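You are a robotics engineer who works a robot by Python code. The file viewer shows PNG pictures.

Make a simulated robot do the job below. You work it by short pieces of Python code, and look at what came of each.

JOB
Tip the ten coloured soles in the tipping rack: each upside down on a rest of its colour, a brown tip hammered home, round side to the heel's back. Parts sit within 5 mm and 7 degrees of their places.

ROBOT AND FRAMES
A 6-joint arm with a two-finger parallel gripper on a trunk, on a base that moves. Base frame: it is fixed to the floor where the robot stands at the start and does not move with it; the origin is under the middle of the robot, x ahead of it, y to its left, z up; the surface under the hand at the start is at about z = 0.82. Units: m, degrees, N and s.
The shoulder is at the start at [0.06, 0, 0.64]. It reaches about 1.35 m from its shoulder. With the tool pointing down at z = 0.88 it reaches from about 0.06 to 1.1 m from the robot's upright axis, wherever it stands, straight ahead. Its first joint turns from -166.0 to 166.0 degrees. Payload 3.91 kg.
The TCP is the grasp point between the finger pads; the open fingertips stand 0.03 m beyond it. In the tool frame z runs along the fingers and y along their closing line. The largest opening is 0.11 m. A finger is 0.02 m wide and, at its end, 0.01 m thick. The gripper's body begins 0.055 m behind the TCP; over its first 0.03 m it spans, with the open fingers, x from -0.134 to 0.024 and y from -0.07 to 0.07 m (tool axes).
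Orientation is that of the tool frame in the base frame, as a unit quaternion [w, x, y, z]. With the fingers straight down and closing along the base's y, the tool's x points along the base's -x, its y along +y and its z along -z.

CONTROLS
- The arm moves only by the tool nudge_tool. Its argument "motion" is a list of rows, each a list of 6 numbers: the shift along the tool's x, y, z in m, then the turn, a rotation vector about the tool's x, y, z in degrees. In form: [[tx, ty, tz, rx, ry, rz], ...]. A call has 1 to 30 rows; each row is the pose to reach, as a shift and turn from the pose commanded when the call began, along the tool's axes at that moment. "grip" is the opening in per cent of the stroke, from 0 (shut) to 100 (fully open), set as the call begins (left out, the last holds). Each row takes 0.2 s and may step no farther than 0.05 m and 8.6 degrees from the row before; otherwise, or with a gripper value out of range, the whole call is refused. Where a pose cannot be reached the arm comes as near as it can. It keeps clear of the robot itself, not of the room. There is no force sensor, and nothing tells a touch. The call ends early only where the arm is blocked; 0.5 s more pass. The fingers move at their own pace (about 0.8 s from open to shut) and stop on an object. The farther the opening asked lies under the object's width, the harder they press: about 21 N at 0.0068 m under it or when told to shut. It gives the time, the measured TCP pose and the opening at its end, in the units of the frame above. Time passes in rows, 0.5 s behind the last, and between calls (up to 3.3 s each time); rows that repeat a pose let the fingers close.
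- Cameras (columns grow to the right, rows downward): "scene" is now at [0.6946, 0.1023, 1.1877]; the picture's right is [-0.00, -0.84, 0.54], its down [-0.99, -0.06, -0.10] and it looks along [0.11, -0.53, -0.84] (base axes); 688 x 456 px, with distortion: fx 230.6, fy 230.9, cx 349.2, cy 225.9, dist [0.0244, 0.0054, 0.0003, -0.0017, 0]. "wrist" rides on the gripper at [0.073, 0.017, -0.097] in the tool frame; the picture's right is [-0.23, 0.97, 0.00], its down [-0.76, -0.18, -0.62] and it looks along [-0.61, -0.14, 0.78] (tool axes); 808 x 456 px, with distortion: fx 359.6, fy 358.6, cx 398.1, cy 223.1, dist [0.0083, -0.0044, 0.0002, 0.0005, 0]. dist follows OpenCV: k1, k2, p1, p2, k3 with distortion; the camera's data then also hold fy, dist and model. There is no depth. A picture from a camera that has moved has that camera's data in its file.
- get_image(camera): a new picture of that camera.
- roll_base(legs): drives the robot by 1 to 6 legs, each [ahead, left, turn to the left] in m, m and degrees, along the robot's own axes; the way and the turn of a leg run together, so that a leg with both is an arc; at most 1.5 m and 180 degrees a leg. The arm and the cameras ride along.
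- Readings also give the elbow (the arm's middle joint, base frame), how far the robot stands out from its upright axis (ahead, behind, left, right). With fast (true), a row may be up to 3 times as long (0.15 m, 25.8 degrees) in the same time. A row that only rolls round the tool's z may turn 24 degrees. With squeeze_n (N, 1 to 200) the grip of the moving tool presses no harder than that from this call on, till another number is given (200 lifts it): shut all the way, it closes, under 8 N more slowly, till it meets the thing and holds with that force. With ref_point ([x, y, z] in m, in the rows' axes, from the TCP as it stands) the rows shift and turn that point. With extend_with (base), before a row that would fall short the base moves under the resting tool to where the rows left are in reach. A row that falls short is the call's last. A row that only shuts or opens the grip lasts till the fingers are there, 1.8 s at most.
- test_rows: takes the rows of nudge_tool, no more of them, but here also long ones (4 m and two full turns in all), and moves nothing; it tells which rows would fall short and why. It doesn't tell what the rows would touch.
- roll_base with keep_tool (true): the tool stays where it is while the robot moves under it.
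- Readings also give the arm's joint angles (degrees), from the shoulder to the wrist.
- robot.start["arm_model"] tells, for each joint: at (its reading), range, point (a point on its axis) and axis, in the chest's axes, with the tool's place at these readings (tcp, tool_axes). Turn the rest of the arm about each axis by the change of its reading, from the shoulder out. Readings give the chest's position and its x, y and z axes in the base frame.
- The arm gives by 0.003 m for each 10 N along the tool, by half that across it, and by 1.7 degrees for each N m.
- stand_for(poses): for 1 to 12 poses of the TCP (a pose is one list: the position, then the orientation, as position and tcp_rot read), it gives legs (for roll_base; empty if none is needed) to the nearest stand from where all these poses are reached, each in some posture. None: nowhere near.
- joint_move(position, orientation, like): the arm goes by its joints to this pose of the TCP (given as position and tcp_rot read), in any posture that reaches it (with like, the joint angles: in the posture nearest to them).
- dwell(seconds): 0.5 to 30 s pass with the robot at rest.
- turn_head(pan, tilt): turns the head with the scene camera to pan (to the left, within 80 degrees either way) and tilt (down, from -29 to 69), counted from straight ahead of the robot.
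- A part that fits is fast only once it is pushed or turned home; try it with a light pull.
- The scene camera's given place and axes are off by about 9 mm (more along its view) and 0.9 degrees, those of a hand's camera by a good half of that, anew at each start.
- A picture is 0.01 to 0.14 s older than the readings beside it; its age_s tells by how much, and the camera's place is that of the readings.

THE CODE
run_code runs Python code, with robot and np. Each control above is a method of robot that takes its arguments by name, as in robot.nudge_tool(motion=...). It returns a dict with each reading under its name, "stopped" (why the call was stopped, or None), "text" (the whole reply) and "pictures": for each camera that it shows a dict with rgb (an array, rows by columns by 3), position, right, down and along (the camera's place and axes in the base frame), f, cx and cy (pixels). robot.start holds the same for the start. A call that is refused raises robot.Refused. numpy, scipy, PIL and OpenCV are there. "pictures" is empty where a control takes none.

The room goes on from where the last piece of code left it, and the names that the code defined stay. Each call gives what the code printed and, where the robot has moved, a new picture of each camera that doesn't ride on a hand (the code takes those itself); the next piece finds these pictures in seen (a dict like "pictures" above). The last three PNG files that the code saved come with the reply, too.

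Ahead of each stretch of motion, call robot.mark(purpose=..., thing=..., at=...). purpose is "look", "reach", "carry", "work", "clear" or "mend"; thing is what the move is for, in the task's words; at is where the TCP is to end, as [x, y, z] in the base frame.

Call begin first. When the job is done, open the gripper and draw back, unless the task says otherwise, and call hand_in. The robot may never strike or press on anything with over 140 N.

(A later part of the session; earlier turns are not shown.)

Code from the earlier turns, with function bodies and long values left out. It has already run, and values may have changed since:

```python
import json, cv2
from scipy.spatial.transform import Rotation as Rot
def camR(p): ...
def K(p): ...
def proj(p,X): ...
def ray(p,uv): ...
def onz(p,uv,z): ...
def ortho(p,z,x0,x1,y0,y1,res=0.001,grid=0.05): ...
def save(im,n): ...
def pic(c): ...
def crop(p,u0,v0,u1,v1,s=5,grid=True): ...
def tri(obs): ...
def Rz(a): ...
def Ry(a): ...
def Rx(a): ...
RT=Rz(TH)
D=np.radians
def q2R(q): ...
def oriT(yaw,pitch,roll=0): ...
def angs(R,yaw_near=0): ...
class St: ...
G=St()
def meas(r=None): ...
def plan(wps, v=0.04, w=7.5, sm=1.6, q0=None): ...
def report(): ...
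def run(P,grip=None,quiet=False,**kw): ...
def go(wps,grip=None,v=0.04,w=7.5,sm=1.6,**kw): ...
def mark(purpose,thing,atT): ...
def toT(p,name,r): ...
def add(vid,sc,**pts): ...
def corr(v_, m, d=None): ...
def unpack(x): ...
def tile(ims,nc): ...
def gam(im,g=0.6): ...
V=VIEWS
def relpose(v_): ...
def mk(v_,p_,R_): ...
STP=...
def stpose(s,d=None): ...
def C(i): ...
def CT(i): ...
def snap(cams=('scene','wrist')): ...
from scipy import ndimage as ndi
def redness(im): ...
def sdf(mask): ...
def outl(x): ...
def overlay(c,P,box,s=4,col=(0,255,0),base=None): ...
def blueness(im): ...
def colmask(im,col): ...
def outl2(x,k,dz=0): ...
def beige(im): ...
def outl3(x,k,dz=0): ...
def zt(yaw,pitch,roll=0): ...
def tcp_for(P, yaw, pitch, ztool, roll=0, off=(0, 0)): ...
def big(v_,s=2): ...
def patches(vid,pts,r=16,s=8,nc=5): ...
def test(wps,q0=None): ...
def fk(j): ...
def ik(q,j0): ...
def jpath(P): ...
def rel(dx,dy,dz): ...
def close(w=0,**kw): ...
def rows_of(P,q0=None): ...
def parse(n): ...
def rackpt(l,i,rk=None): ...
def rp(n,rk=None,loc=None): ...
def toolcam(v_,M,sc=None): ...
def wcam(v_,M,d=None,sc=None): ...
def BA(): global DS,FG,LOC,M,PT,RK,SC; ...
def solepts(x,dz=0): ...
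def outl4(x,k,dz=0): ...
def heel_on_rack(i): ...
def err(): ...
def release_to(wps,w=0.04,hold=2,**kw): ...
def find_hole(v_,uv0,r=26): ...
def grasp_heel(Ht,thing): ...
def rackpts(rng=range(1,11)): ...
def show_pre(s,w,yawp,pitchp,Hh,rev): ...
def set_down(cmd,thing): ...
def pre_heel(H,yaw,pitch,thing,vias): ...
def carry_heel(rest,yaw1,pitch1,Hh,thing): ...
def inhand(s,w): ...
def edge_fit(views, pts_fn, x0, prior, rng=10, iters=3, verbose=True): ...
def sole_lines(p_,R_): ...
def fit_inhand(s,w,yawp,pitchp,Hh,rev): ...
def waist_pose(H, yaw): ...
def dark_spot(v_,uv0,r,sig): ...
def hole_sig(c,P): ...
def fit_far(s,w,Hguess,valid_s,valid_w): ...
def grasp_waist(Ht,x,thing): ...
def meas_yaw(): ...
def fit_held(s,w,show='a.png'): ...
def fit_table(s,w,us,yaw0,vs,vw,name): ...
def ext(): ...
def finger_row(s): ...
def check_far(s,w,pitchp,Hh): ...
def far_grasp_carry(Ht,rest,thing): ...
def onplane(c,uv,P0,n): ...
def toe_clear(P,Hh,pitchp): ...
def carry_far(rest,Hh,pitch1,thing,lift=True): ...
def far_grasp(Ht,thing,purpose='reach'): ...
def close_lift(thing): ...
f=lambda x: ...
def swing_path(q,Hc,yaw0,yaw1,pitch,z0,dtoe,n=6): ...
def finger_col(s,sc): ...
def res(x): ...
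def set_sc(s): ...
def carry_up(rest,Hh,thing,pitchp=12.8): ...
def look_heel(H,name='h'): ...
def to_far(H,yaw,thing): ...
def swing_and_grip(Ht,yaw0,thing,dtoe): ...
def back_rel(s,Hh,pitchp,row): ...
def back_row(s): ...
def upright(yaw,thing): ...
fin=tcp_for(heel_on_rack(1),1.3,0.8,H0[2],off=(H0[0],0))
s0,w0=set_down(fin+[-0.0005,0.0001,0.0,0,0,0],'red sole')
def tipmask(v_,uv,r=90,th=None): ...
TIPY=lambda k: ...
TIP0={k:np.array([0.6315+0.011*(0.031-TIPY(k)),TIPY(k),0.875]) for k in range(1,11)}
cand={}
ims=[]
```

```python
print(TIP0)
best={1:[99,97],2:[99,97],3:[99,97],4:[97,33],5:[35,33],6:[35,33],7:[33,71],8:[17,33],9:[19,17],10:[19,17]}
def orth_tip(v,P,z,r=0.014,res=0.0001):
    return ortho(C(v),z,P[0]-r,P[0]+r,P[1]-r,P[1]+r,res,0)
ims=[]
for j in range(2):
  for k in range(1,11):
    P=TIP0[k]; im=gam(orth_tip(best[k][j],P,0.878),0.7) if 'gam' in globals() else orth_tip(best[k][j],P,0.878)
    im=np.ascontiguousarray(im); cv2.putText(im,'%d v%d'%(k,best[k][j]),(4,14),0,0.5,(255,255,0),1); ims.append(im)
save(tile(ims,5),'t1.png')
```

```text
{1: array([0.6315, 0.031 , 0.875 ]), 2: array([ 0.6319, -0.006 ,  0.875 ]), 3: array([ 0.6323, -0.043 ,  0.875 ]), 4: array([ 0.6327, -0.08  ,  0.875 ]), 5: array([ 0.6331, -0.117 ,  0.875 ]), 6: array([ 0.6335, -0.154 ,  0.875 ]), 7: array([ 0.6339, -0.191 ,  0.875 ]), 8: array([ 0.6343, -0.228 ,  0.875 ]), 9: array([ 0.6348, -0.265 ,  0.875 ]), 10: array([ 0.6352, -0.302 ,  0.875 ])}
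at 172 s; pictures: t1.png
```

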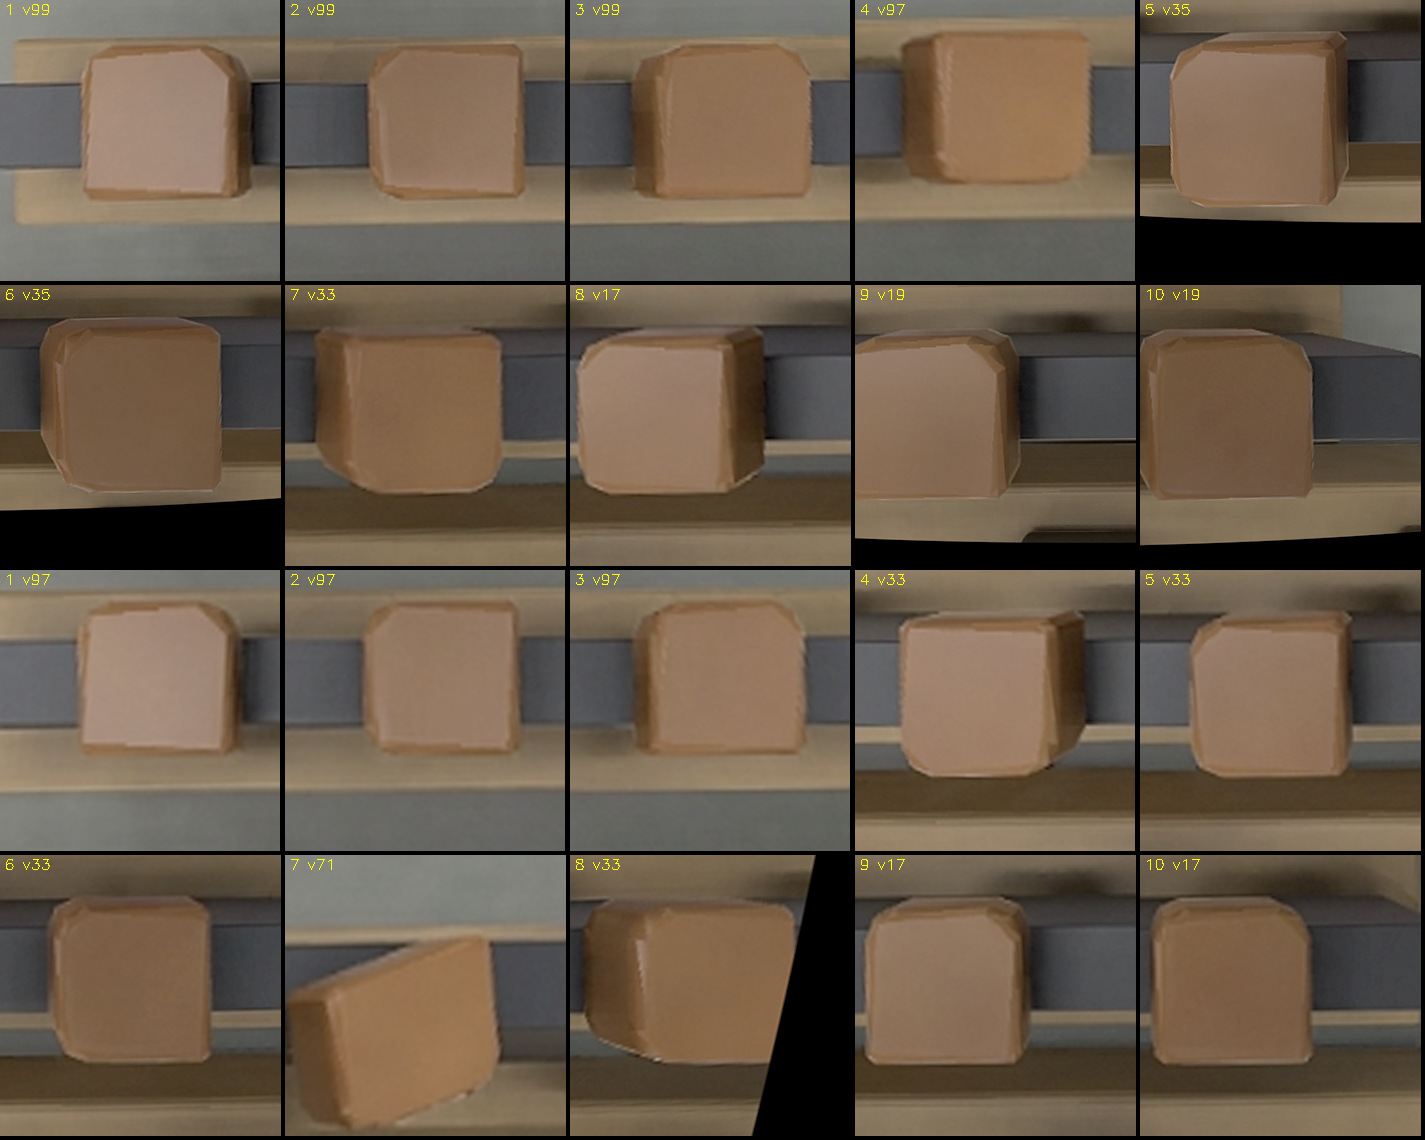

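```python
from scipy.optimize import least_squares
TH0={1:0,2:90,3:0,4:180,5:90,6:90,7:180,8:90,9:0,10:0}
def tipverts(S):
    a,b,h,cb,cf,bv=S
    def ring(a,b,z):
        p=[(a,b-cb),(a-0.3*cb,b-0.3*cb),(a-cb,b),(-a+cf,b),(-a,b-cf)]
        p=p+[(x,-y) for x,y in p[::-1]]
        return [(x,y,z) for x,y in p]
    return np.array(ring(a-bv,b-bv,0)+ring(a,b,-bv)+ring(a,b,-h))
ANG=np.linspace(0,2*np.pi,48,endpoint=False); DIRS=np.c_[np.cos(ANG),np.sin(ANG)]
def undist(c,uv): return cv2.undistortPointsIter(np.asarray(uv,float).reshape(-1,1,2),K(c),np.array(c['dist']),None,None,(3,50,1e-9)).reshape(-1,2)*c['f']
def supp(n): return (n@DIRS.T).max(0)
def msupp(c,X):
    p=(X-c['position'])@camR(c).T; return supp(p[:,:2]/p[:,2:3]*c['f'])
keys=[k for k in cand if cand[k] is not None and k not in [(9,19),(5,35),(1,71),(2,71),(7,69),(7,71),(8,69),(1,21),(1,23),(2,21)]]
vids=sorted(set(k[1] for k in keys)); CV={v:C(v) for v in vids}; SP={k:supp(undist(CV[k[1]],cand[k])) for k in keys}
def unpack(x):
    S=x[:6]; z=x[6]; P=x[7:37].reshape(10,3); O=x[37:].reshape(-1,3); return S,z,P,O
def resid(x):
    S,z,P,O=unpack(x); Vt=tipverts(S); r=[]
    for k in keys:
        p=P[k[0]-1]; X=Vt@Rz(D(p[2])).T+[p[0],p[1],z]+O[vids.index(k[1])]
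        r.append(msupp(CV[k[1]],X)-SP[k])
    r.append(O.ravel()/0.001*1.0)
    return np.concatenate(r)
x0=np.r_[0.0075,0.0075,0.006,0.004,0.001,0.0008,0.878,np.array([[*TIP0[k][:2],TH0[k]] for k in range(1,11)]).ravel(),np.zeros(3*len(vids))]
xs=np.r_[np.full(7,1e-3),np.tile([1e-3,1e-3,3],10),np.full(3*len(vids),1e-3)]
f=least_squares(resid,x0,x_scale=xs,loss='soft_l1',f_scale=0.5)
S,zt,Pt,O=unpack(f.x); print(S*1000,zt); print(Pt); print(dict(zip(vids,np.round(O*1000,1)))); print(np.std(f.fun))
```

```text
[7.5676 7.5442 5.8751 3.3588 0.9224 1.8804] 0.8828696489159099
[[  0.6334   0.0288   0.8368]
 [  0.6338  -0.0074  91.0749]
 [  0.6342  -0.0436   0.8289]
 [  0.6346  -0.0798 180.3589]
 [  0.635   -0.116   91.8403]
 [  0.6355  -0.1519  91.1128]
 [  0.6358  -0.1879 180.0193]
 [  0.6368  -0.225   88.8445]
 [  0.6368  -0.2604   1.8744]
 [  0.6373  -0.2959   0.8187]]
{17: array([ 0.1, -0.5,  0.9]), 19: array([-0.1,  0.5,  0.2]), 33: array([ 0.2, -0.5,  0. ]), 35: array([1.5, 0.6, 0.9]), 69: array([-0.1, -0.1, -0.2]), 71: array([-0.6, -0.1,  0.5]), 77: array([-1.1,  0.5, -0.8]), 97: array([ 1.2,  0.1, -0.5]), 99: array([-0.1, -0.4, -1. ])}
0.8426314366960438
at 172 s; pictures: none, as the robot has not moved
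```

```python
TIP={k:np.array([Pt[k-1,0],Pt[k-1,1],zt]) for k in range(1,11)}
q=G.q.copy()
pre=np.r_[TIP[1][:2],zt+0.018+0.034,0.7,0,0]
mark('clear','red sole',[q[0],q[1],q[2]+0.043])
P=plan([[q[0],q[1],q[2]+0.045,*q[3:]],[0.625,0.2,q[2]+0.045,0.7,0,0],[pre[0],pre[1]+0.03,pre[2]+0.015,0.7,0,0],pre],v=0.04)
print(len(P))
mark('reach','brown tip',pre)
run(np.r_[np.tile(q,(2,1)),P],grip=0.026)
s,w=snap(); set_sc(s); print(s['id'],w['id'],ext())
save(tile([s['rgb'],w['rgb']],2),'p1.png')
```

```text
10
t 176.5 at [0.6328 0.0309 0.9369] [0.6 0.1 0.1] err mm [-0.6  2.1  2. ] deg [-0.1  0.1  0.1] grip 0.0261 j [17.9, -1.4, 0.0, 105.6, 0.1, 75.6, 0.5] stop None
131 132 0.12258584544041595
at 176 s; pictures: scene, p1.png
```

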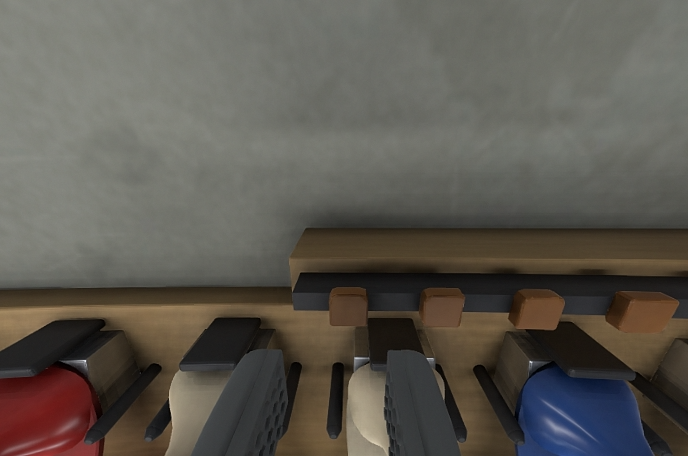

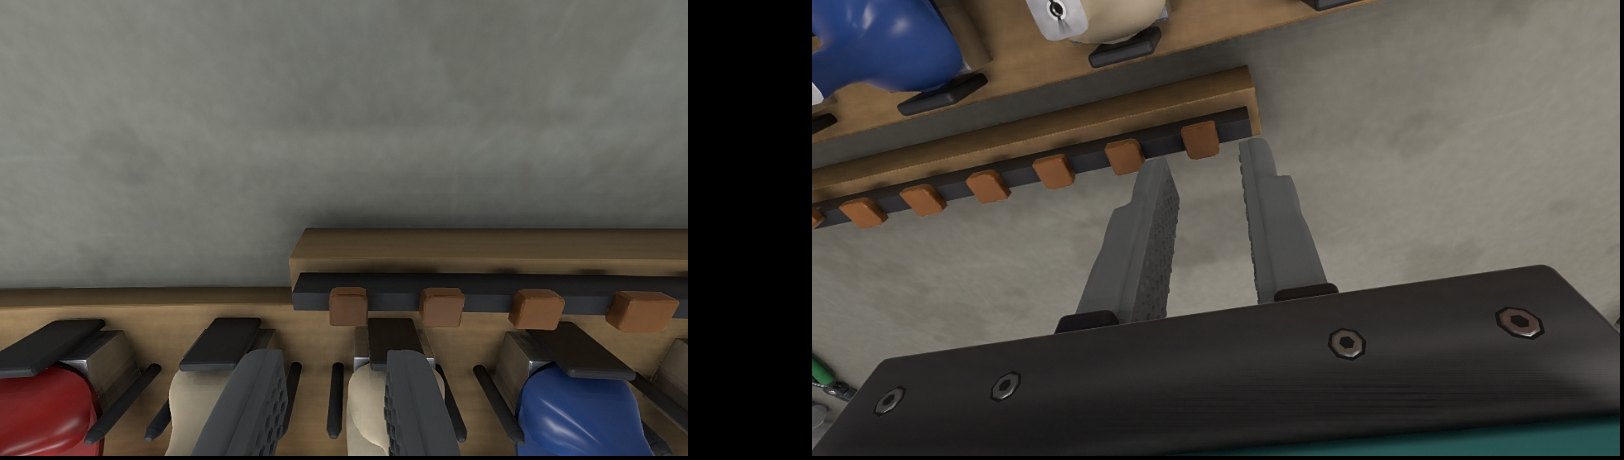

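```python
def w2t(P,st=None):
    tp,tR=meas() if st is None else STP[st]
    return (np.asarray(P)-tp)@tR
def t2w(P,st=None):
    tp,tR=meas() if st is None else STP[st]
    return np.asarray(P)@tR.T+tp
cs,cw=CT(s),CT(w)
def draw(v,c,Xs,uvc,r,sc,cont=None,g=0.7):
    u0,v0=uvc[0]-r,uvc[1]-r
    im=np.ascontiguousarray(gam(crop(v,u0,v0,u0+2*r,v0+2*r,sc,False),g))
    if cont is not None:
        cv2.polylines(im,[np.int32((cont-[u0,v0])*sc*16)],True,(0,255,255),1,cv2.LINE_AA,4)
    for X in Xs:
        cv2.polylines(im,[np.int32((proj(c,X)-[u0,v0])*sc*16)],True,(0,255,0),1,cv2.LINE_AA,4)
    return im
ims=[];CO={}
for k in (1,2,3):
    for v,c in ((s,cs),(w,cw)):
        uv=proj(c,w2t(TIP[k]-[0,0,0.002])); co=tipmask(v,uv,50); CO[k,v['id']]=co
        ims.append(draw(v,c,[],uv,36,6,co))
save(tile(ims[0::2]+ims[1::2],3),'p2.png')
print(cs['position'],cw['position'],cs['along'])
```

```text
[-0.0612 -0.0048 -0.0172] [ 0.0682  0.0173 -0.0923] [0.3385 0.0169 0.9408]
at 176 s; pictures: p2.png
```

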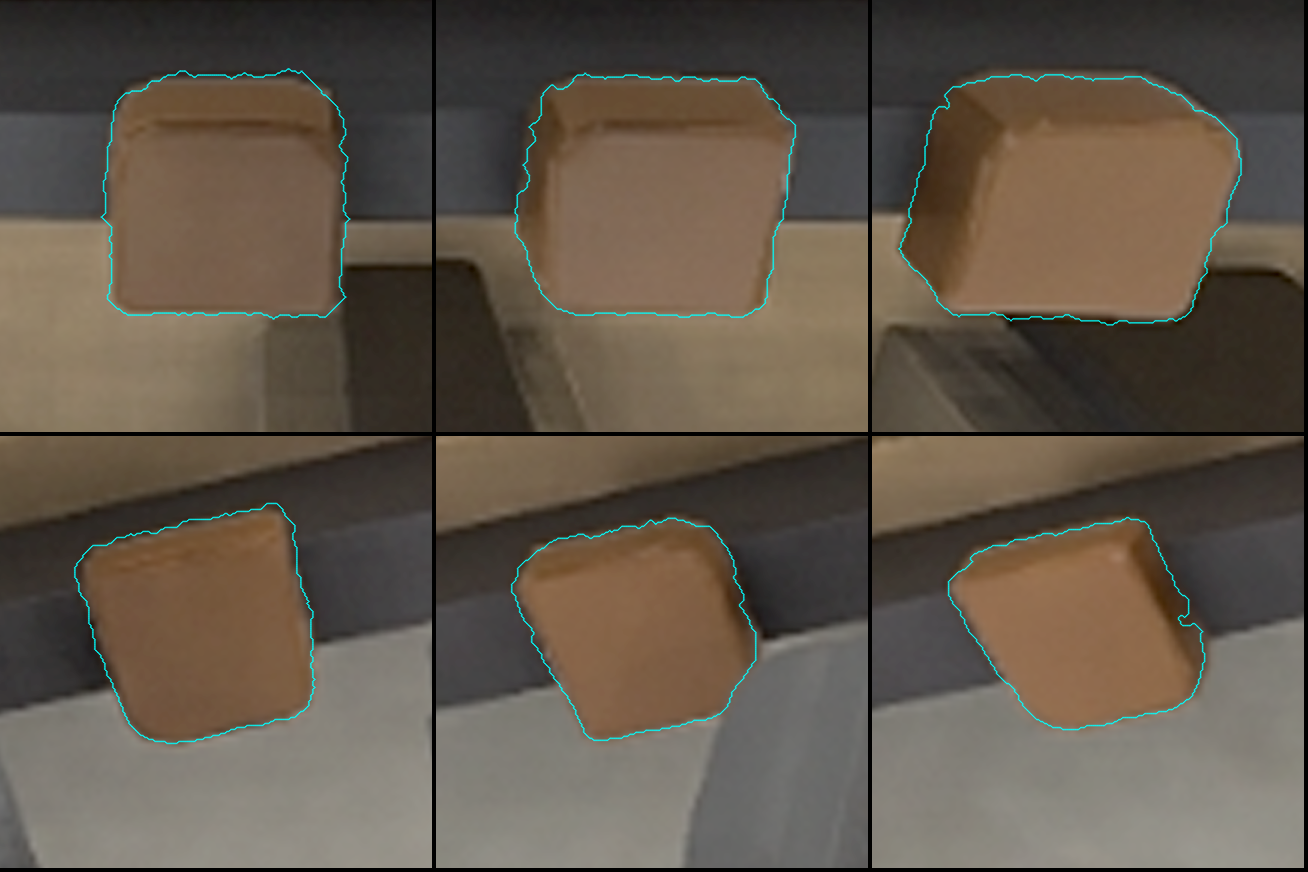

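```python
tp,tR=meas()
cams={s['id']:cs,w['id']:cw}
def res2(x):
    Vt=tipverts(x[:6]); r=[]
    for j,k in enumerate((1,2,3)):
        p=x[6+4*j:10+4*j]; X=(Vt@Rz(D(p[3])).T)@tR+p[:3]
        for vid,c in cams.items(): r.append(msupp(c,X)-supp(undist(c,CO[k,vid])))
    return np.concatenate(r)
x0=np.r_[S,np.concatenate([np.r_[w2t(TIP[k]),TH0[k]] for k in (1,2,3)])]
f=least_squares(res2,x0,x_scale=np.r_[np.full(6,1e-3),np.tile([1e-3]*3+[3],3)],loss='soft_l1',f_scale=0.4)
print(f.x[:6]*1e3,np.std(f.fun))
for j,k in enumerate((1,2,3)):
    p=f.x[6+4*j:10+4*j]; print(k,p,t2w(p[:3]))
S2=f.x[:6].copy()
def rings(S,R,p): 
    Vt=tipverts(S)@R.T+p; return [Vt[:10],Vt[10:20],Vt[20:]]
ims=[]
for v,c in ((s,cs),(w,cw)):
    for j,k in enumerate((1,2,3)):
        p=f.x[6+4*j:10+4*j]; ims.append(draw(v,c,rings(S2,tR.T@Rz(D(p[3])),p[:3]),proj(c,p[:3]),36,6))
save(tile(ims,3),'p3.png')
# fingertips
ims=[]
for v,c in ((s,cs),(w,cw)):
    g=G.last['grip_width']/2
    Xs=[np.array([[-.01,sg*g,.03],[.01,sg*g,.03],[.01,sg*(g+.01),.03],[-.01,sg*(g+.01),.03]]) for sg in (1,-1)]
    ims.append(draw(v,c,Xs,proj(c,np.array([0,0,.03])),110,3.2))
save(tile(ims,2),'p4.png')
```

```text
[ 7.5889  7.6436  4.6509  3.6475  0.9494 -0.0489] 0.5179991985922419
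1 [ 0.0002 -0.0029  0.0566  0.5658] [0.6327 0.0281 0.8803]
2 [ 0.0003 -0.0393  0.0567 90.6634] [ 0.633  -0.0082  0.8801]
3 [ 0.0001 -0.0754  0.0563  0.8909] [ 0.6335 -0.0443  0.8804]
at 176 s; pictures: p3.png, p4.png
```

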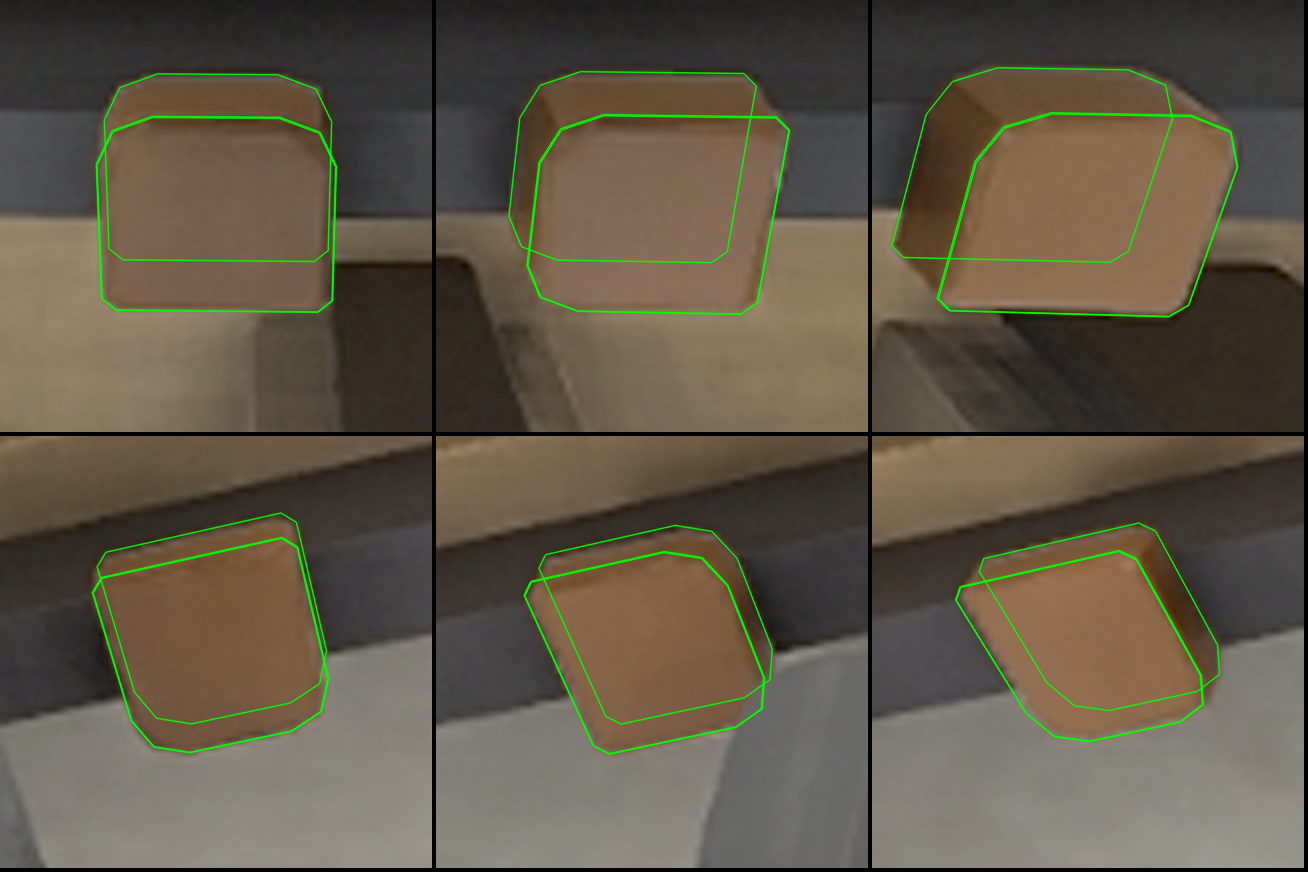

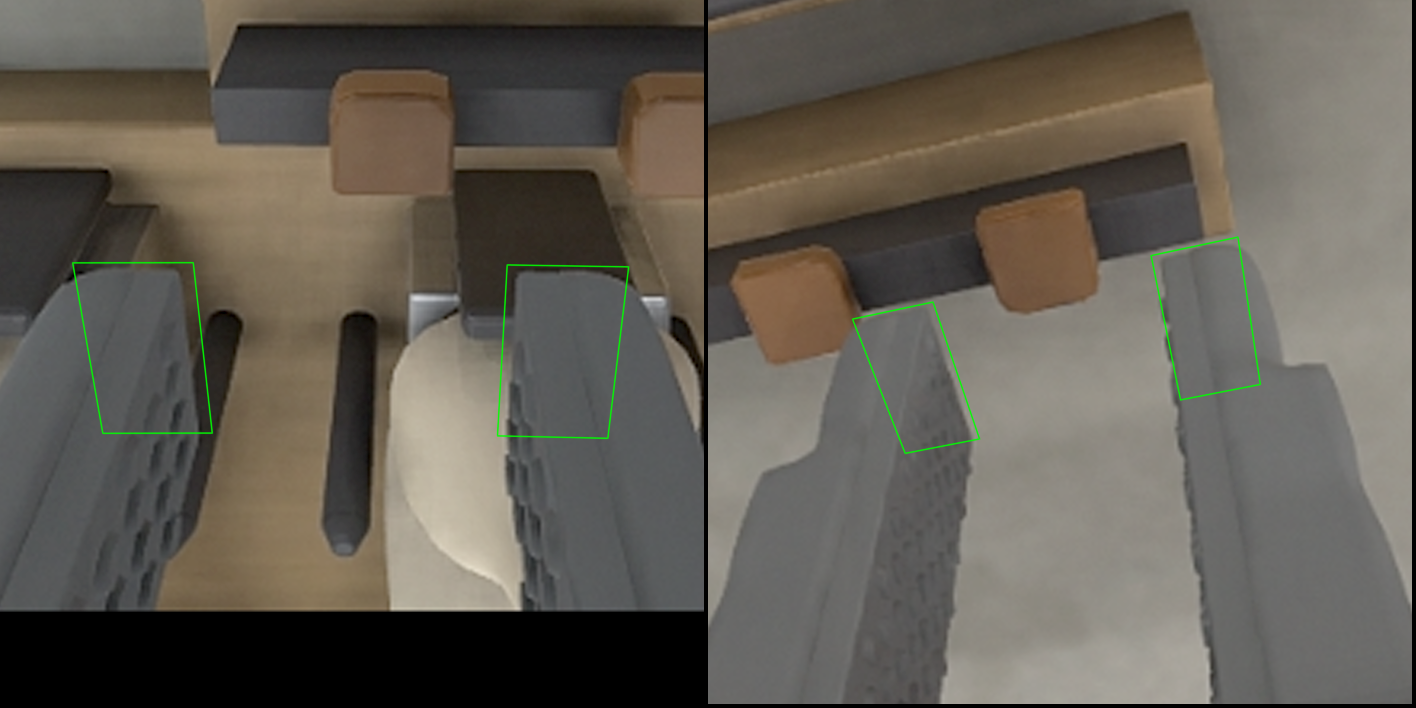

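```python
o_s=proj(cs,np.array([0,0,.03]))-110; o_w=proj(cw,np.array([0,0,.03]))-110
a=tri([(cs,o_s+np.array([214.5,88])/3.2),(cw,o_w+np.array([1201-708,237])/3.2)])
b=tri([(cs,o_s+np.array([216,144])/3.2),(cw,o_w+np.array([1192-708,182])/3.2)])
print(a,b,t2w(a[0]),t2w(b[0]))
save(tile([gam(crop(s,285,260,385,335,8),0.6),gam(crop(w,360,95,460,170,8),0.6)],2),'p5.png')
```

```text
(array([-0.0041,  0.0196,  0.0618]), [array([0.3, 0. ]), array([0.3, 0. ])]) (array([0.0043, 0.0198, 0.0615]), [array([0.7, 0.1]), array([0.7, 0. ])]) [0.6368 0.0507 0.8751] [0.6284 0.0508 0.8754]
at 176 s; pictures: p5.png
```

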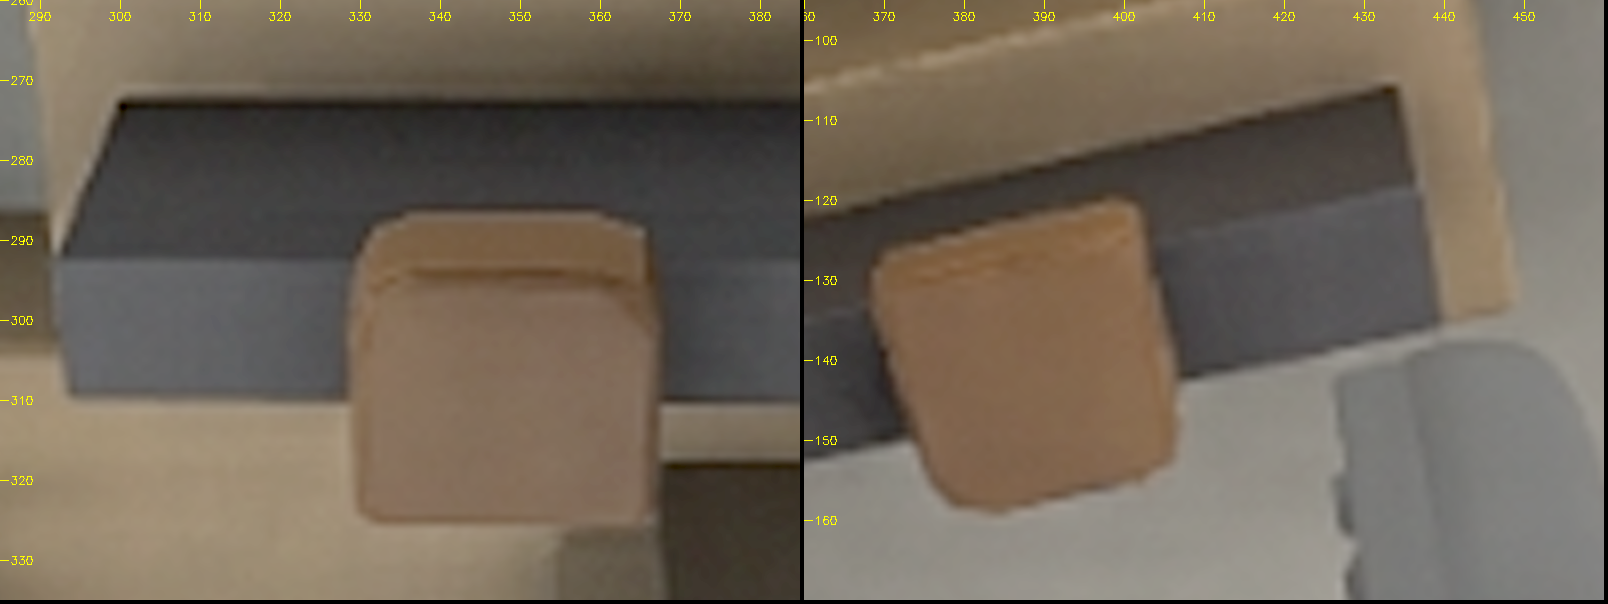

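```python
np.set_printoptions(linewidth=200,suppress=True)
prev=None
for q_,p_,r_,g_,st_ in G.log[-62:]:
    pm=RT.T@np.array(p_); a_=angs(RT.T@q2R(r_),q_[3])
    if prev is not None:
        print('q',np.round(q_[:3],3),np.round(q_[3:],0),'d',np.round((q_-prev)[:3]*1e3,1),'err',np.round((pm-q_[:3])*1e3,1),np.round(a_-q_[3:],1),g_)
    prev=q_
print(G.last['text'])
```

```text
q [0.699 0.011 0.886] [1. 0. 0.] d [ -0.7   0.9 -39.9] err [-2.1 -0.2  0.1] [-0.1  0.1  0.2] 0.0401
q [0.699 0.011 0.886] [1. 0. 0.] d [0. 0. 0.] err [-2.  -0.5 -0.2] [-0.1 -0.   0.2] 0.0135
q [ 0.579 -0.365  0.958] [-179.   12.    0.] d [-120.1 -376.5   72.1] err [-0.9 -1.8  1.2] [ 0.4  0.1 -0.3] 0.0135
q [ 0.58  -0.364  0.928] [-180.   12.    0.] d [  1.7   1.2 -29.9] err [-1.   0.5  0.1] [0.2 0.3 0.1] 0.0135
q [ 0.809 -0.352  0.894] [ 1. 12.  0.] d [228.5  12.2 -33.7] err [-1.5  0.3 -0.6] [ 0.1 -0.   0. ] 0.0676
q [ 0.814 -0.356  0.855] [ 1. 12.  0.] d [  5.4  -4.4 -38.6] err [-0.3  0.3 -0.3] [ 0.1 -0.   0. ] 0.0676
q [ 0.814 -0.356  0.855] [ 1. 12.  0.] d [0. 0. 0.] err [-0.2  0.5 -0.1] [ 0.1 -0.2 -0. ] 0.0532
q [ 0.799 -0.356  0.905] [ 1. 12.  0.] d [-15.  -0.  50.] err [-2.7  0.3 -0.3] [-0.1  0.1  0.2] 0.0002
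q [ 0.838 -0.356  0.91 ] [10. 45.  0.] d [39.3  0.2  4.3] err [-0.9  0.5  0.4] [-0.   0.2  0.1] 0.0402
q [ 0.867 -0.351  0.881] [10. 45.  0.] d [ 28.7   5.  -28.5] err [-2.4  0.7  0.8] [ 0.1 -0.1 -0. ] 0.0402
q [ 0.867 -0.351  0.881] [10. 45.  0.] d [0. 0. 0.] err [-1.4  0.3  0.8] [-0.1  0.   0.2] 0.0131
q [ 0.847 -0.351  0.926] [10. 42.  0.] d [-20.   0.  45.] err [-0.7  1.4 -0.6] [-0.   0.1  0.2] 0.0131
q [ 0.567 -0.55   0.957] [ 1. 33.  0.] d [-280.4 -198.6   30.4] err [-1.6 -0.4 -1.1] [ 0.3  0.1 -0. ] 0.0131
q [ 0.57  -0.548  0.927] [ 1. 33.  0.] d [  3.    1.4 -29.5] err [-0.8 -0.1 -0.2] [ 0.3 -0.2 -0.2] 0.0131
q [ 0.85  -0.208  0.908] [ 1. 47.  0.] d [280.4 340.1 -18.8] err [-0.2  1.1  0.9] [ 0.2 -0.4 -0.1] 0.0401
q [ 0.881 -0.207  0.88 ] [ 1. 47.  0.] d [ 30.3   1.3 -28.4] err [-0.5 -0.9  2.1] [-0.   0.1  0.1] 0.0401
q [ 0.881 -0.207  0.88 ] [ 1. 47.  0.] d [0. 0. 0.] err [-0.2 -1.   2.1] [-0.1  0.1  0. ] 0.0135
q [ 0.561 -0.089  0.955] [ 1. 35.  0.] d [-319.6  117.4   75.1] err [-1.3 -1.2  1. ] [-0.2 -0.   0.2] 0.0134
q [ 0.562 -0.088  0.927] [ 2. 31.  0.] d [  1.    1.7 -28.4] err [-2.4 -0.3  1.8] [-0.1 -0.4  0.1] 0.0134
q [ 0.85  -0.06   0.908] [ 1. 47.  0.] d [287.9  28.1 -18.3] err [-0.8 -0.1 -0.6] [-0.1 -0.2  0.1] 0.0403
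q [ 0.88  -0.059  0.881] [ 1. 47.  0.] d [ 29.8   0.7 -27. ] err [-0.9  1.6 -1.1] [-0.1 -0.2  0.1] 0.0403
q [ 0.88  -0.059  0.881] [ 1. 47.  0.] d [0. 0. 0.] err [-3.4  1.3 -0.8] [-0.  -0.   0.1] 0.0136
q [0.56  0.003 0.956] [ 1. 35.  0.] d [-319.5   61.5   74.5] err [-2.6  1.7 -0. ] [-0.1  0.2  0. ] 0.0
q [ 0.85  -0.053  0.907] [ 3. 46.  0.] d [290.3 -55.6 -49. ] err [-0.6  0.7  0.2] [-0.4 -0.2  0.5] 0.04
q [ 0.883 -0.057  0.877] [ 3. 46.  0.] d [ 32.3  -4.4 -30. ] err [-3.   0.8  0.8] [-0.4 -0.2  0.5] 0.04
q [ 0.883 -0.057  0.877] [ 3. 46.  0.] d [0. 0. 0.] err [-2.8  0.9  0.6] [ 0.2 -0.3 -0.3] 0.0146
q [ 0.877 -0.057  0.937] [ 3. 45.  0.] d [-6.  0. 60.] err [-0.5  1.3  0.3] [-0.1  0.2 -0.1] 0.0144
q [ 0.867 -0.057  0.877] [ 3. 46.  0.] d [-10.    0.  -59.5] err [-1.2  1.4  1.5] [-0.  -0.1  0. ] 0.0142
q [ 0.868 -0.057  0.885] [ 3. 39.  0.] d [1.3 0.1 7.9] err [-0.7  1.4 -0.8] [-0.   0.1  0. ] 0.0279
q [ 0.868 -0.057  0.885] [ 3. 39.  0.] d [0. 0. 0.] err [-0.4  2.  -0.4] [-0.1  0.2  0.2] 0.0133
q [ 0.863 -0.057  0.945] [ 3. 38.  0.] d [-5.  0. 60.] err [-0.8  1.2 -0.6] [-0.2  0.   0.3] 0.0
q [ 0.872 -0.057  0.883] [ 3. 44.  0.] d [  8.7   0.2 -61.9] err [0.1 1.5 1.9] [-0.3 -0.   0.4] 0.0339
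q [ 0.872 -0.057  0.883] [ 3. 44.  0.] d [0. 0. 0.] err [0.1 1.8 2.3] [-0.4  0.   0.7] 0.0135
q [ 0.82  -0.221  0.883] [-45.  44.   0.] d [ -52.1 -164.2    0. ] err [0.1 1.9 0.8] [-0.2 -0.3  0.4] 0.0134
q [ 0.825 -0.227  0.884] [-45.  13.   0.] d [ 5.8 -5.8  1. ] err [-0.4  1.3  0.9] [-0.1 -0.2 -0.1] 0.0304
q [ 0.825 -0.227  0.884] [-45.  13.   0.] d [0. 0. 0.] err [-0.2  0.8  0.7] [-0.2 -0.4 -0.1] 0.0134
q [ 0.82  -0.227  0.944] [-45.  12.   0.] d [-5. -0. 60.] err [-0.  1.  0.] [-0.1 -0.1  0.3] 0.0133
q [0.568 0.003 0.957] [1. 1. 0.] d [-252.   230.    13.1] err [-0.3  2.3  2.1] [-0.  -0.1  0.1] 0.0133
q [0.571 0.002 0.928] [1. 1. 0.] d [  2.5  -0.6 -29.8] err [-1.6  0.6  0.6] [ 0.1 -0.2  0.1] 0.0133
q [0.85  0.086 0.909] [ 2. 46.  0.] d [278.9  83.8 -18.6] err [-0.7  2.4  0.7] [-0.   0.1  0.1] 0.0364
q [0.877 0.087 0.882] [ 2. 46.  0.] d [ 27.1   1.2 -27. ] err [-1.8  2.   1.7] [-0.   0.1  0.1] 0.0364
q [0.877 0.087 0.882] [ 2. 46.  0.] d [0. 0. 0.] err [-1.8  1.8  2.2] [ 0.  -0.1  0.3] 0.0133
q [ 0.819 -0.072  0.882] [-45.  46.   0.] d [ -58.2 -158.9    0. ] err [0.6 1.5 0.9] [-0.3 -0.1  0.4] 0.0132
q [ 0.825 -0.078  0.883] [-45.  13.   0.] d [ 6.2 -6.2  1. ] err [0.4 1.2 1.2] [-0.1 -0.2  0.1] 0.03
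q [ 0.825 -0.078  0.883] [-45.  13.   0.] d [0. 0. 0.] err [0.1 0.8 0.9] [-0.2 -0.4  0.2] 0.0133
q [ 0.82  -0.078  0.943] [-45.  12.   0.] d [-5.  0. 60.] err [-0.5  1.3  0.5] [-0.1  0.1  0.1] 0.0133
q [0.566 0.187 0.956] [1. 1. 0.] d [-253.9  264.8   12.8] err [-2.1  2.5  1.1] [-0.2  0.  -0.1] 0.0132
q [0.568 0.185 0.926] [ 2. -2.  0.] d [  2.1  -1.4 -29.9] err [-1.   0.7  2. ] [-0.1 -0.3 -0.1] 0.0133
q [0.849 0.234 0.909] [ 2. 46.  0.] d [281.2  48.3 -16.9] err [-2.   0.9  1.1] [ 0.   0.1 -0. ] 0.0364
q [0.876 0.236 0.882] [ 2. 46.  0.] d [ 26.4   2.  -27.1] err [-1.4  0.2  0.1] [-0.1  0.1 -0.1] 0.0364
q [0.876 0.236 0.882] [ 2. 46.  0.] d [0. 0. 0.] err [-1.5  0.4 -0.3] [-0.1  0.1 -0.1] 0.0136
q [0.817 0.075 0.882] [-45.  46.   0.] d [ -58.1 -160.7    0. ] err [-0.9 -0.3  1.7] [-0.1 -0.2 -0. ] 0.0136
q [0.823 0.069 0.887] [-45.  13.   0.] d [ 5.5 -5.5  5.5] err [-1.1  0.3 -0.2] [0.2 0.1 0. ] 0.0304
q [0.823 0.069 0.887] [-45.  13.   0.] d [0. 0. 0.] err [-1.1  0.8  0.5] [0.2 0.1 0. ] 0.0133
q [0.818 0.069 0.947] [-45.  12.   0.] d [-5. -0. 60.] err [-0.2  1.3  1.2] [ 0.  -0.2  0. ] 0.0
q [0.826 0.065 0.883] [-45.  13.   0.] d [  8.   -4.6 -64.6] err [-0.5  0.6  0.7] [ 0.  -0.2  0.4] 0.0338
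q [0.826 0.065 0.883] [-45.  13.   0.] d [0. 0. 0.] err [-0.8  0.4  0.3] [ 0.  -0.2  0.5] 0.0136
q [0.822 0.065 0.948] [-45.  12.   0.] d [-4.  0. 65.] err [-0.7  0.   1.1] [ 0.  -0.1  0.2] 0.0136
q [0.566 0.279 0.956] [1. 1. 0.] d [-256.   214.1    8.3] err [0.4 1.2 1.6] [-0.2  0.1 -0.1] 0.0136
q [0.567 0.279 0.926] [1. 1. 0.] d [  1.5   0.1 -30. ] err [-0.3  1.2  1.8] [-0.2 -0.1 -0. ] 0.0136
q [0.633 0.029 0.935] [1. 0. 0.] d [  65.9 -250.3    8.8] err [-0.6  2.1  2. ] [-0.1  0.1  0.1] 0.0261
time_s: 176.5
position: [0.6084, -0.1768, 0.9369]
tcp_rot: [0.001, 0.16, 0.987, 0.001]
grip_width: 0.0261
joint angles: [17.9, -1.4, 0.0, 105.6, 0.1, 75.6, 0.5]
elbow: [0.0921, -0.0106, 1.235]
joints allow a turn about the tool's z of: [170.0, -170.0]
robot x, y, heading: [0.0026, 0.0002, -0.2]
stands out: [0.729, 0.305, 0.305, 0.305]
chest position: [0.0622, -0.0001, 0.6387]
chest axes: [[1.0, 0.0, -0.0029], [0.0, 1.0, 0.0006], [0.0029, -0.0006, 1.0]]
head pan, tilt: [0.0, 20.1]
at 176 s; pictures: none, as the robot has not moved
```

```python
STIP=np.array([0.0076,0.0076,0.005,0.0036,0.0009,0.0003])
def fit_tip(s,w,P0,R0_,tilt=False,show=None,r=60,skip=None):
    # P0: top centre in tool frame, R0_: tip axes in tool frame
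    cs,cw=CT(s),CT(w); obs=[]
    for v,c in ((s,cs),(w,cw)):
        co=tipmask(v,proj(c,P0-R0_[:,2]*0.002),r)
        if co is not None: obs.append((v,c,co,supp(undist(c,co))))
    Vt=tipverts(STIP)
    def Rof(x): return R0_@Rot.from_rotvec([x[4],x[5],x[3]] if tilt else [0,0,x[3]],degrees=True).as_matrix()
    def rs(x):
        X=Vt@Rof(x).T+x[:3]; return np.concatenate([msupp(c,X)-sp for v,c,co,sp in obs])
    x0=np.r_[P0,0,0,0] if tilt else np.r_[P0,0]
    f=least_squares(rs,x0,x_scale=[1e-3]*3+[3]*(len(x0)-3),loss='cauchy',f_scale=0.6)
    R=Rof(f.x)
    if show:
        save(tile([draw(v,c,rings(STIP,R,f.x[:3])[1:],proj(c,f.x[:3]),50,6,co) for v,c,co,sp in obs],2),show)
    return f.x,R,np.median(np.abs(f.fun)),f.cost
x,R,md,co=fit_tip(s,w,w2t(TIP[1]),tR.T@Rz(D(0.6))); print(x,md)
tgt=rel(x[0],x[1],x[2]+0.005-0.0303)
mark('reach','brown tip',tgt)
mid=tgt.copy(); mid[2]+=0.012
go([mid,tgt],v=0.02,sm=1.2)
s,w=snap(); set_sc(s); tp,tR=meas()
x,R,md,co=fit_tip(s,w,np.array([0,0,0.0253]),tR.T@Rz(D(0.6)),show='p6.png'); print(s['id'],x,md)
save(tile([s['rgb'],w['rgb']],2),'p7.png')
```

```text
[ 0.0002 -0.0029  0.0561 -0.2532] 0.2559536994542291
t 177.4 at [0.6334 0.0275 0.9056] [0.6 0.1 0.1] err mm [0.2 1.6 1.6] deg [-0.1  0.1  0.1] grip 0.0262 j [18.3, -0.9, 0.0, 108.3, 0.1, 72.3, 0.1] stop None
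133 [0.     0.0004 0.0249 1.1548] 0.24502307001969648
at 177 s; pictures: scene, p6.png, p7.png
```

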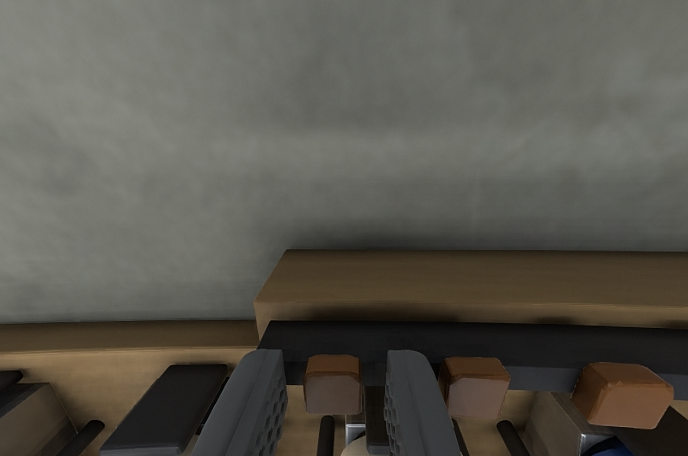

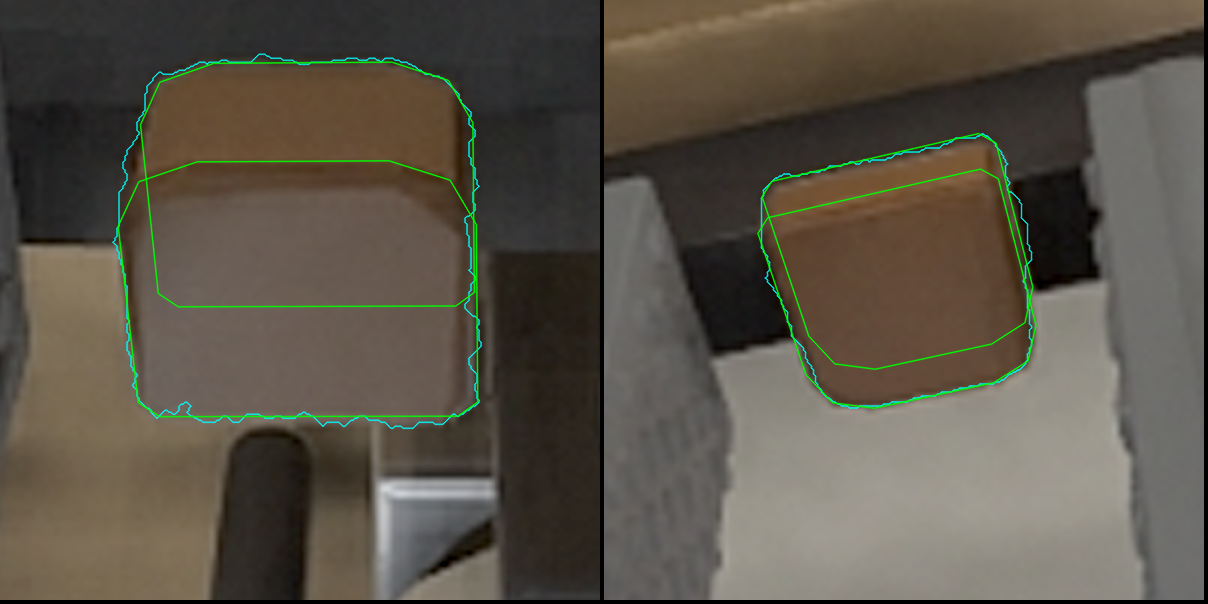

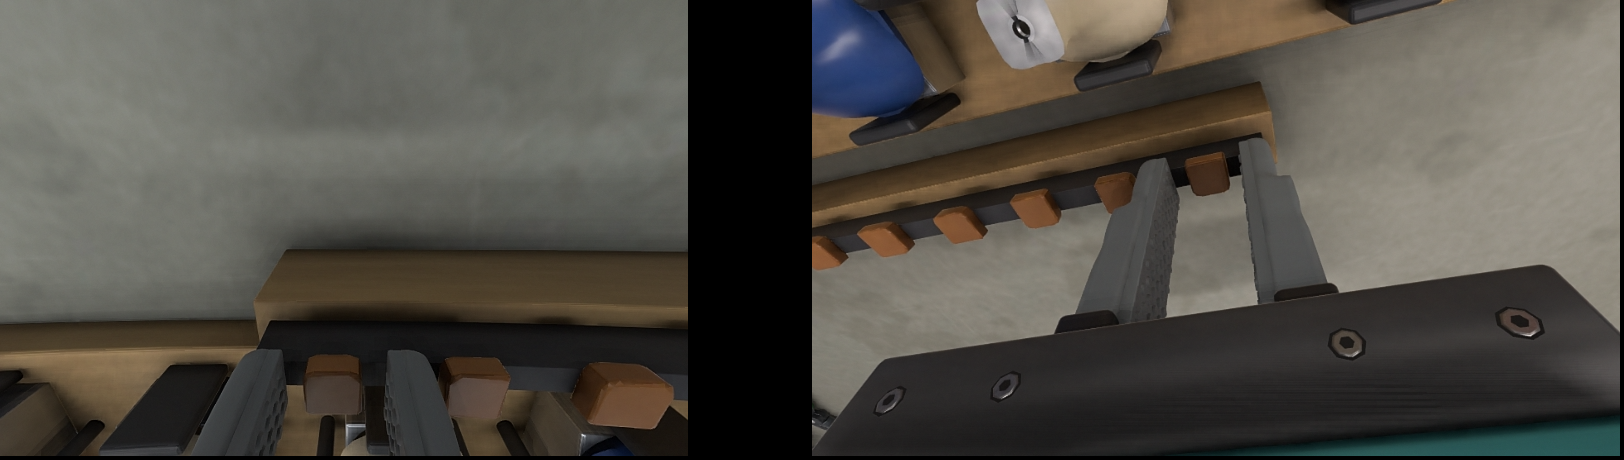

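```python
close()
q=G.q.copy(); up=q.copy(); up[2]+=0.06
mark('carry','brown tip',up)
go([np.r_[q[:2],q[2]+0.02,q[3:],0.012],up],v=0.03)
s,w=snap(); set_sc(s); tp,tR=meas(); print(s['id'])
save(tile([s['rgb'],w['rgb']],2),'p8.png')
save(tile([gam(crop(s,275,290,395,430,5),0.6),gam(crop(w,345,110,445,220,6),0.6)],2),'p9.png')
```

```text
t 178.0 at [0.6335 0.0274 0.9056] [ 0.6 -0.   0.1] err mm [0.2 1.6 1.6] deg [-0.1 -0.   0.1] grip 0.014 j [18.3, -0.8, 0.0, 108.3, 0.0, 72.3, 0.1] stop None
t 179.5 at [0.6323 0.0274 0.966 ] [0.6 0.1 0.1] err mm [-0.9  1.5  2. ] deg [-0.1  0.1  0.1] grip 0.014 j [18.2, -1.9, 0.0, 103.0, 0.1, 78.6, 0.2] stop None
135
at 180 s; pictures: scene, p8.png, p9.png
```

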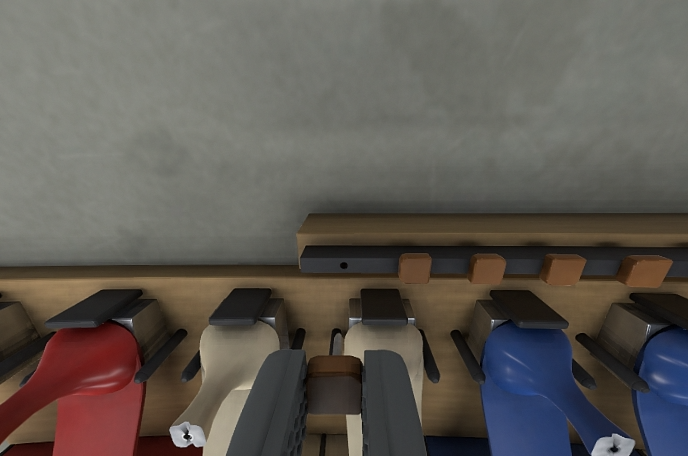

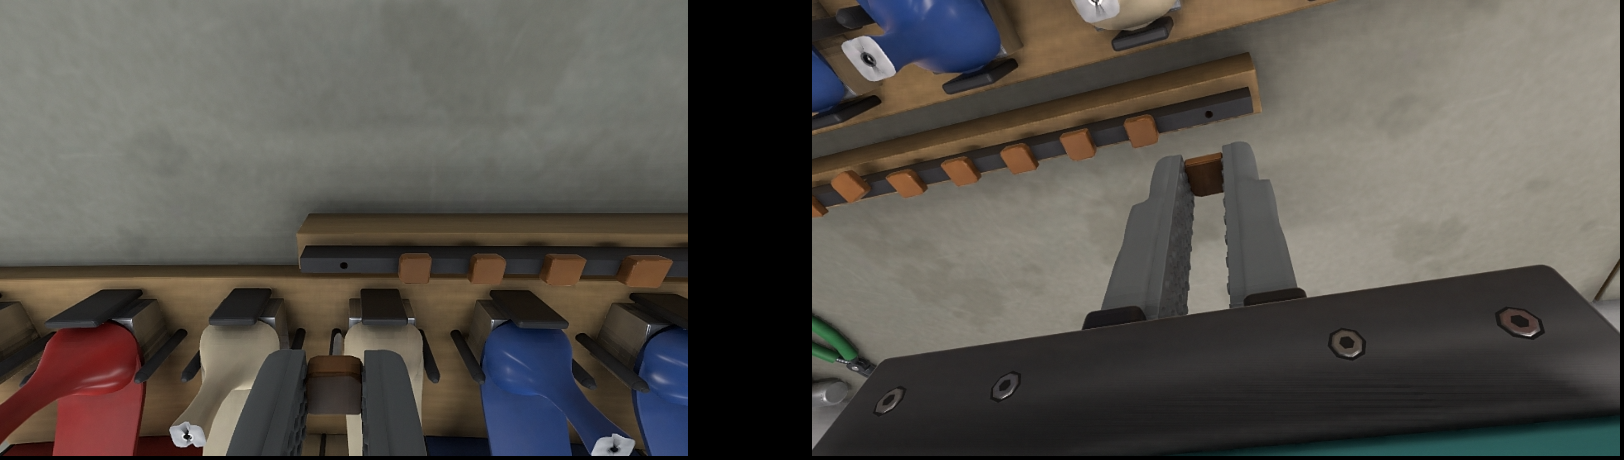

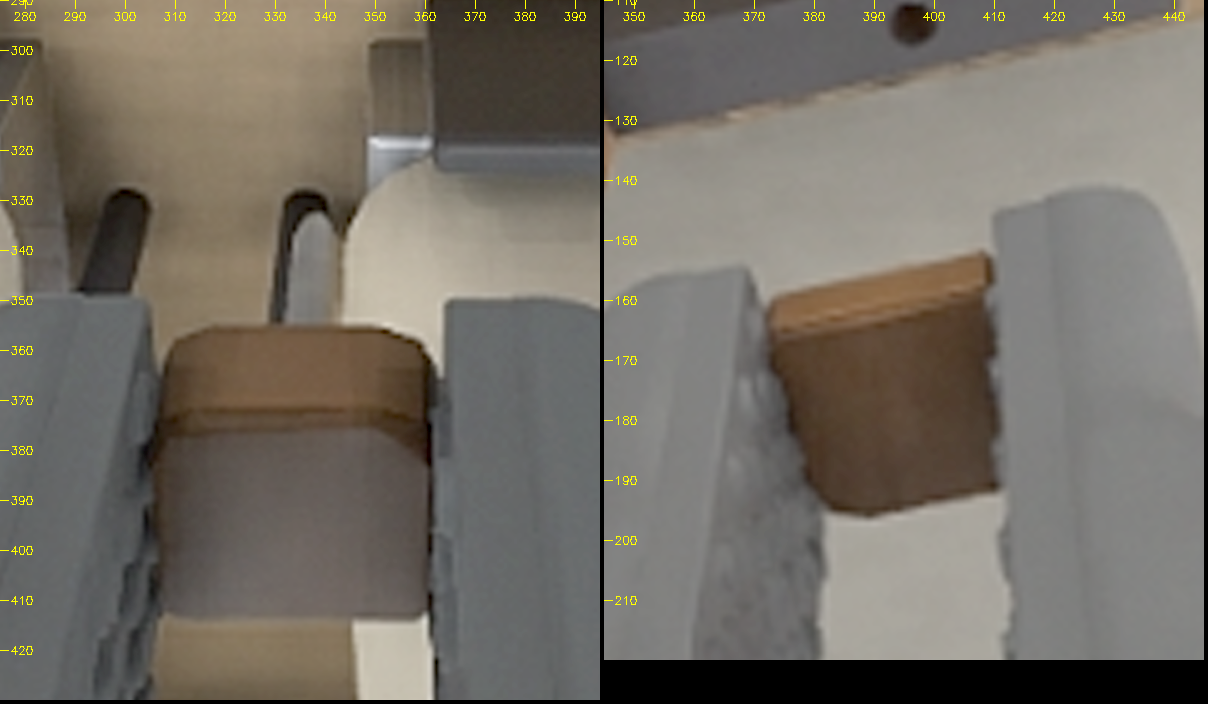

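```python
cs,cw=CT(s),CT(w)
x,R,md,co=fit_tip(s,w,np.array([0,0,0.025]),tR.T@Rz(D(0.6)),tilt=True,show='p10.png'); print(x,md,R)
for z in (0.040,0.042,0.044,0.045,0.046,0.048):
    print(z,proj(cs,np.array([x[0],x[1],z])),proj(cw,np.array([x[0],x[1],z])))
print('px/mm',cs['f']/((np.array([0,0,0.044])-cs['position'])@cs['along'])/1000)
save(gam(crop(s,320,320,355,365,20),0.6),'p11.png')
for i in range(1,11): print(i,heel_on_rack(i))
```

```text
[-0.0003  0.0004  0.0249  1.7889 -0.6162 -0.489 ] 0.5154146768284082 [[-0.9995  0.0315  0.0071]
 [ 0.0316  0.9994  0.0129]
 [-0.0066  0.0131 -0.9999]]
0.04 [336.7121 344.221 ] [396.1572 159.3412]
0.042 [337.1323 339.1798] [396.1823 157.044 ]
0.044 [337.5311 334.3894] [396.2069 154.7946]
0.045 [337.7231 332.0823] [396.2189 153.6873]
0.046 [337.9103 329.8311] [396.2309 152.5915]
0.048 [338.2713 325.4881] [396.2545 150.4333]
px/mm 2.9410379512193883
1 [0.5677 0.2789 0.9137]
2 [0.5688 0.1869 0.9137]
3 [0.5698 0.0948 0.9138]
4 [0.5708 0.0028 0.9139]
5 [ 0.5718 -0.0893  0.9139]
6 [ 0.5728 -0.1813  0.914 ]
7 [ 0.5738 -0.2734  0.9141]
8 [ 0.5748 -0.3655  0.9142]
9 [ 0.5759 -0.4575  0.9142]
10 [ 0.5769 -0.5496  0.9143]
at 180 s; pictures: p10.png, p11.png
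```

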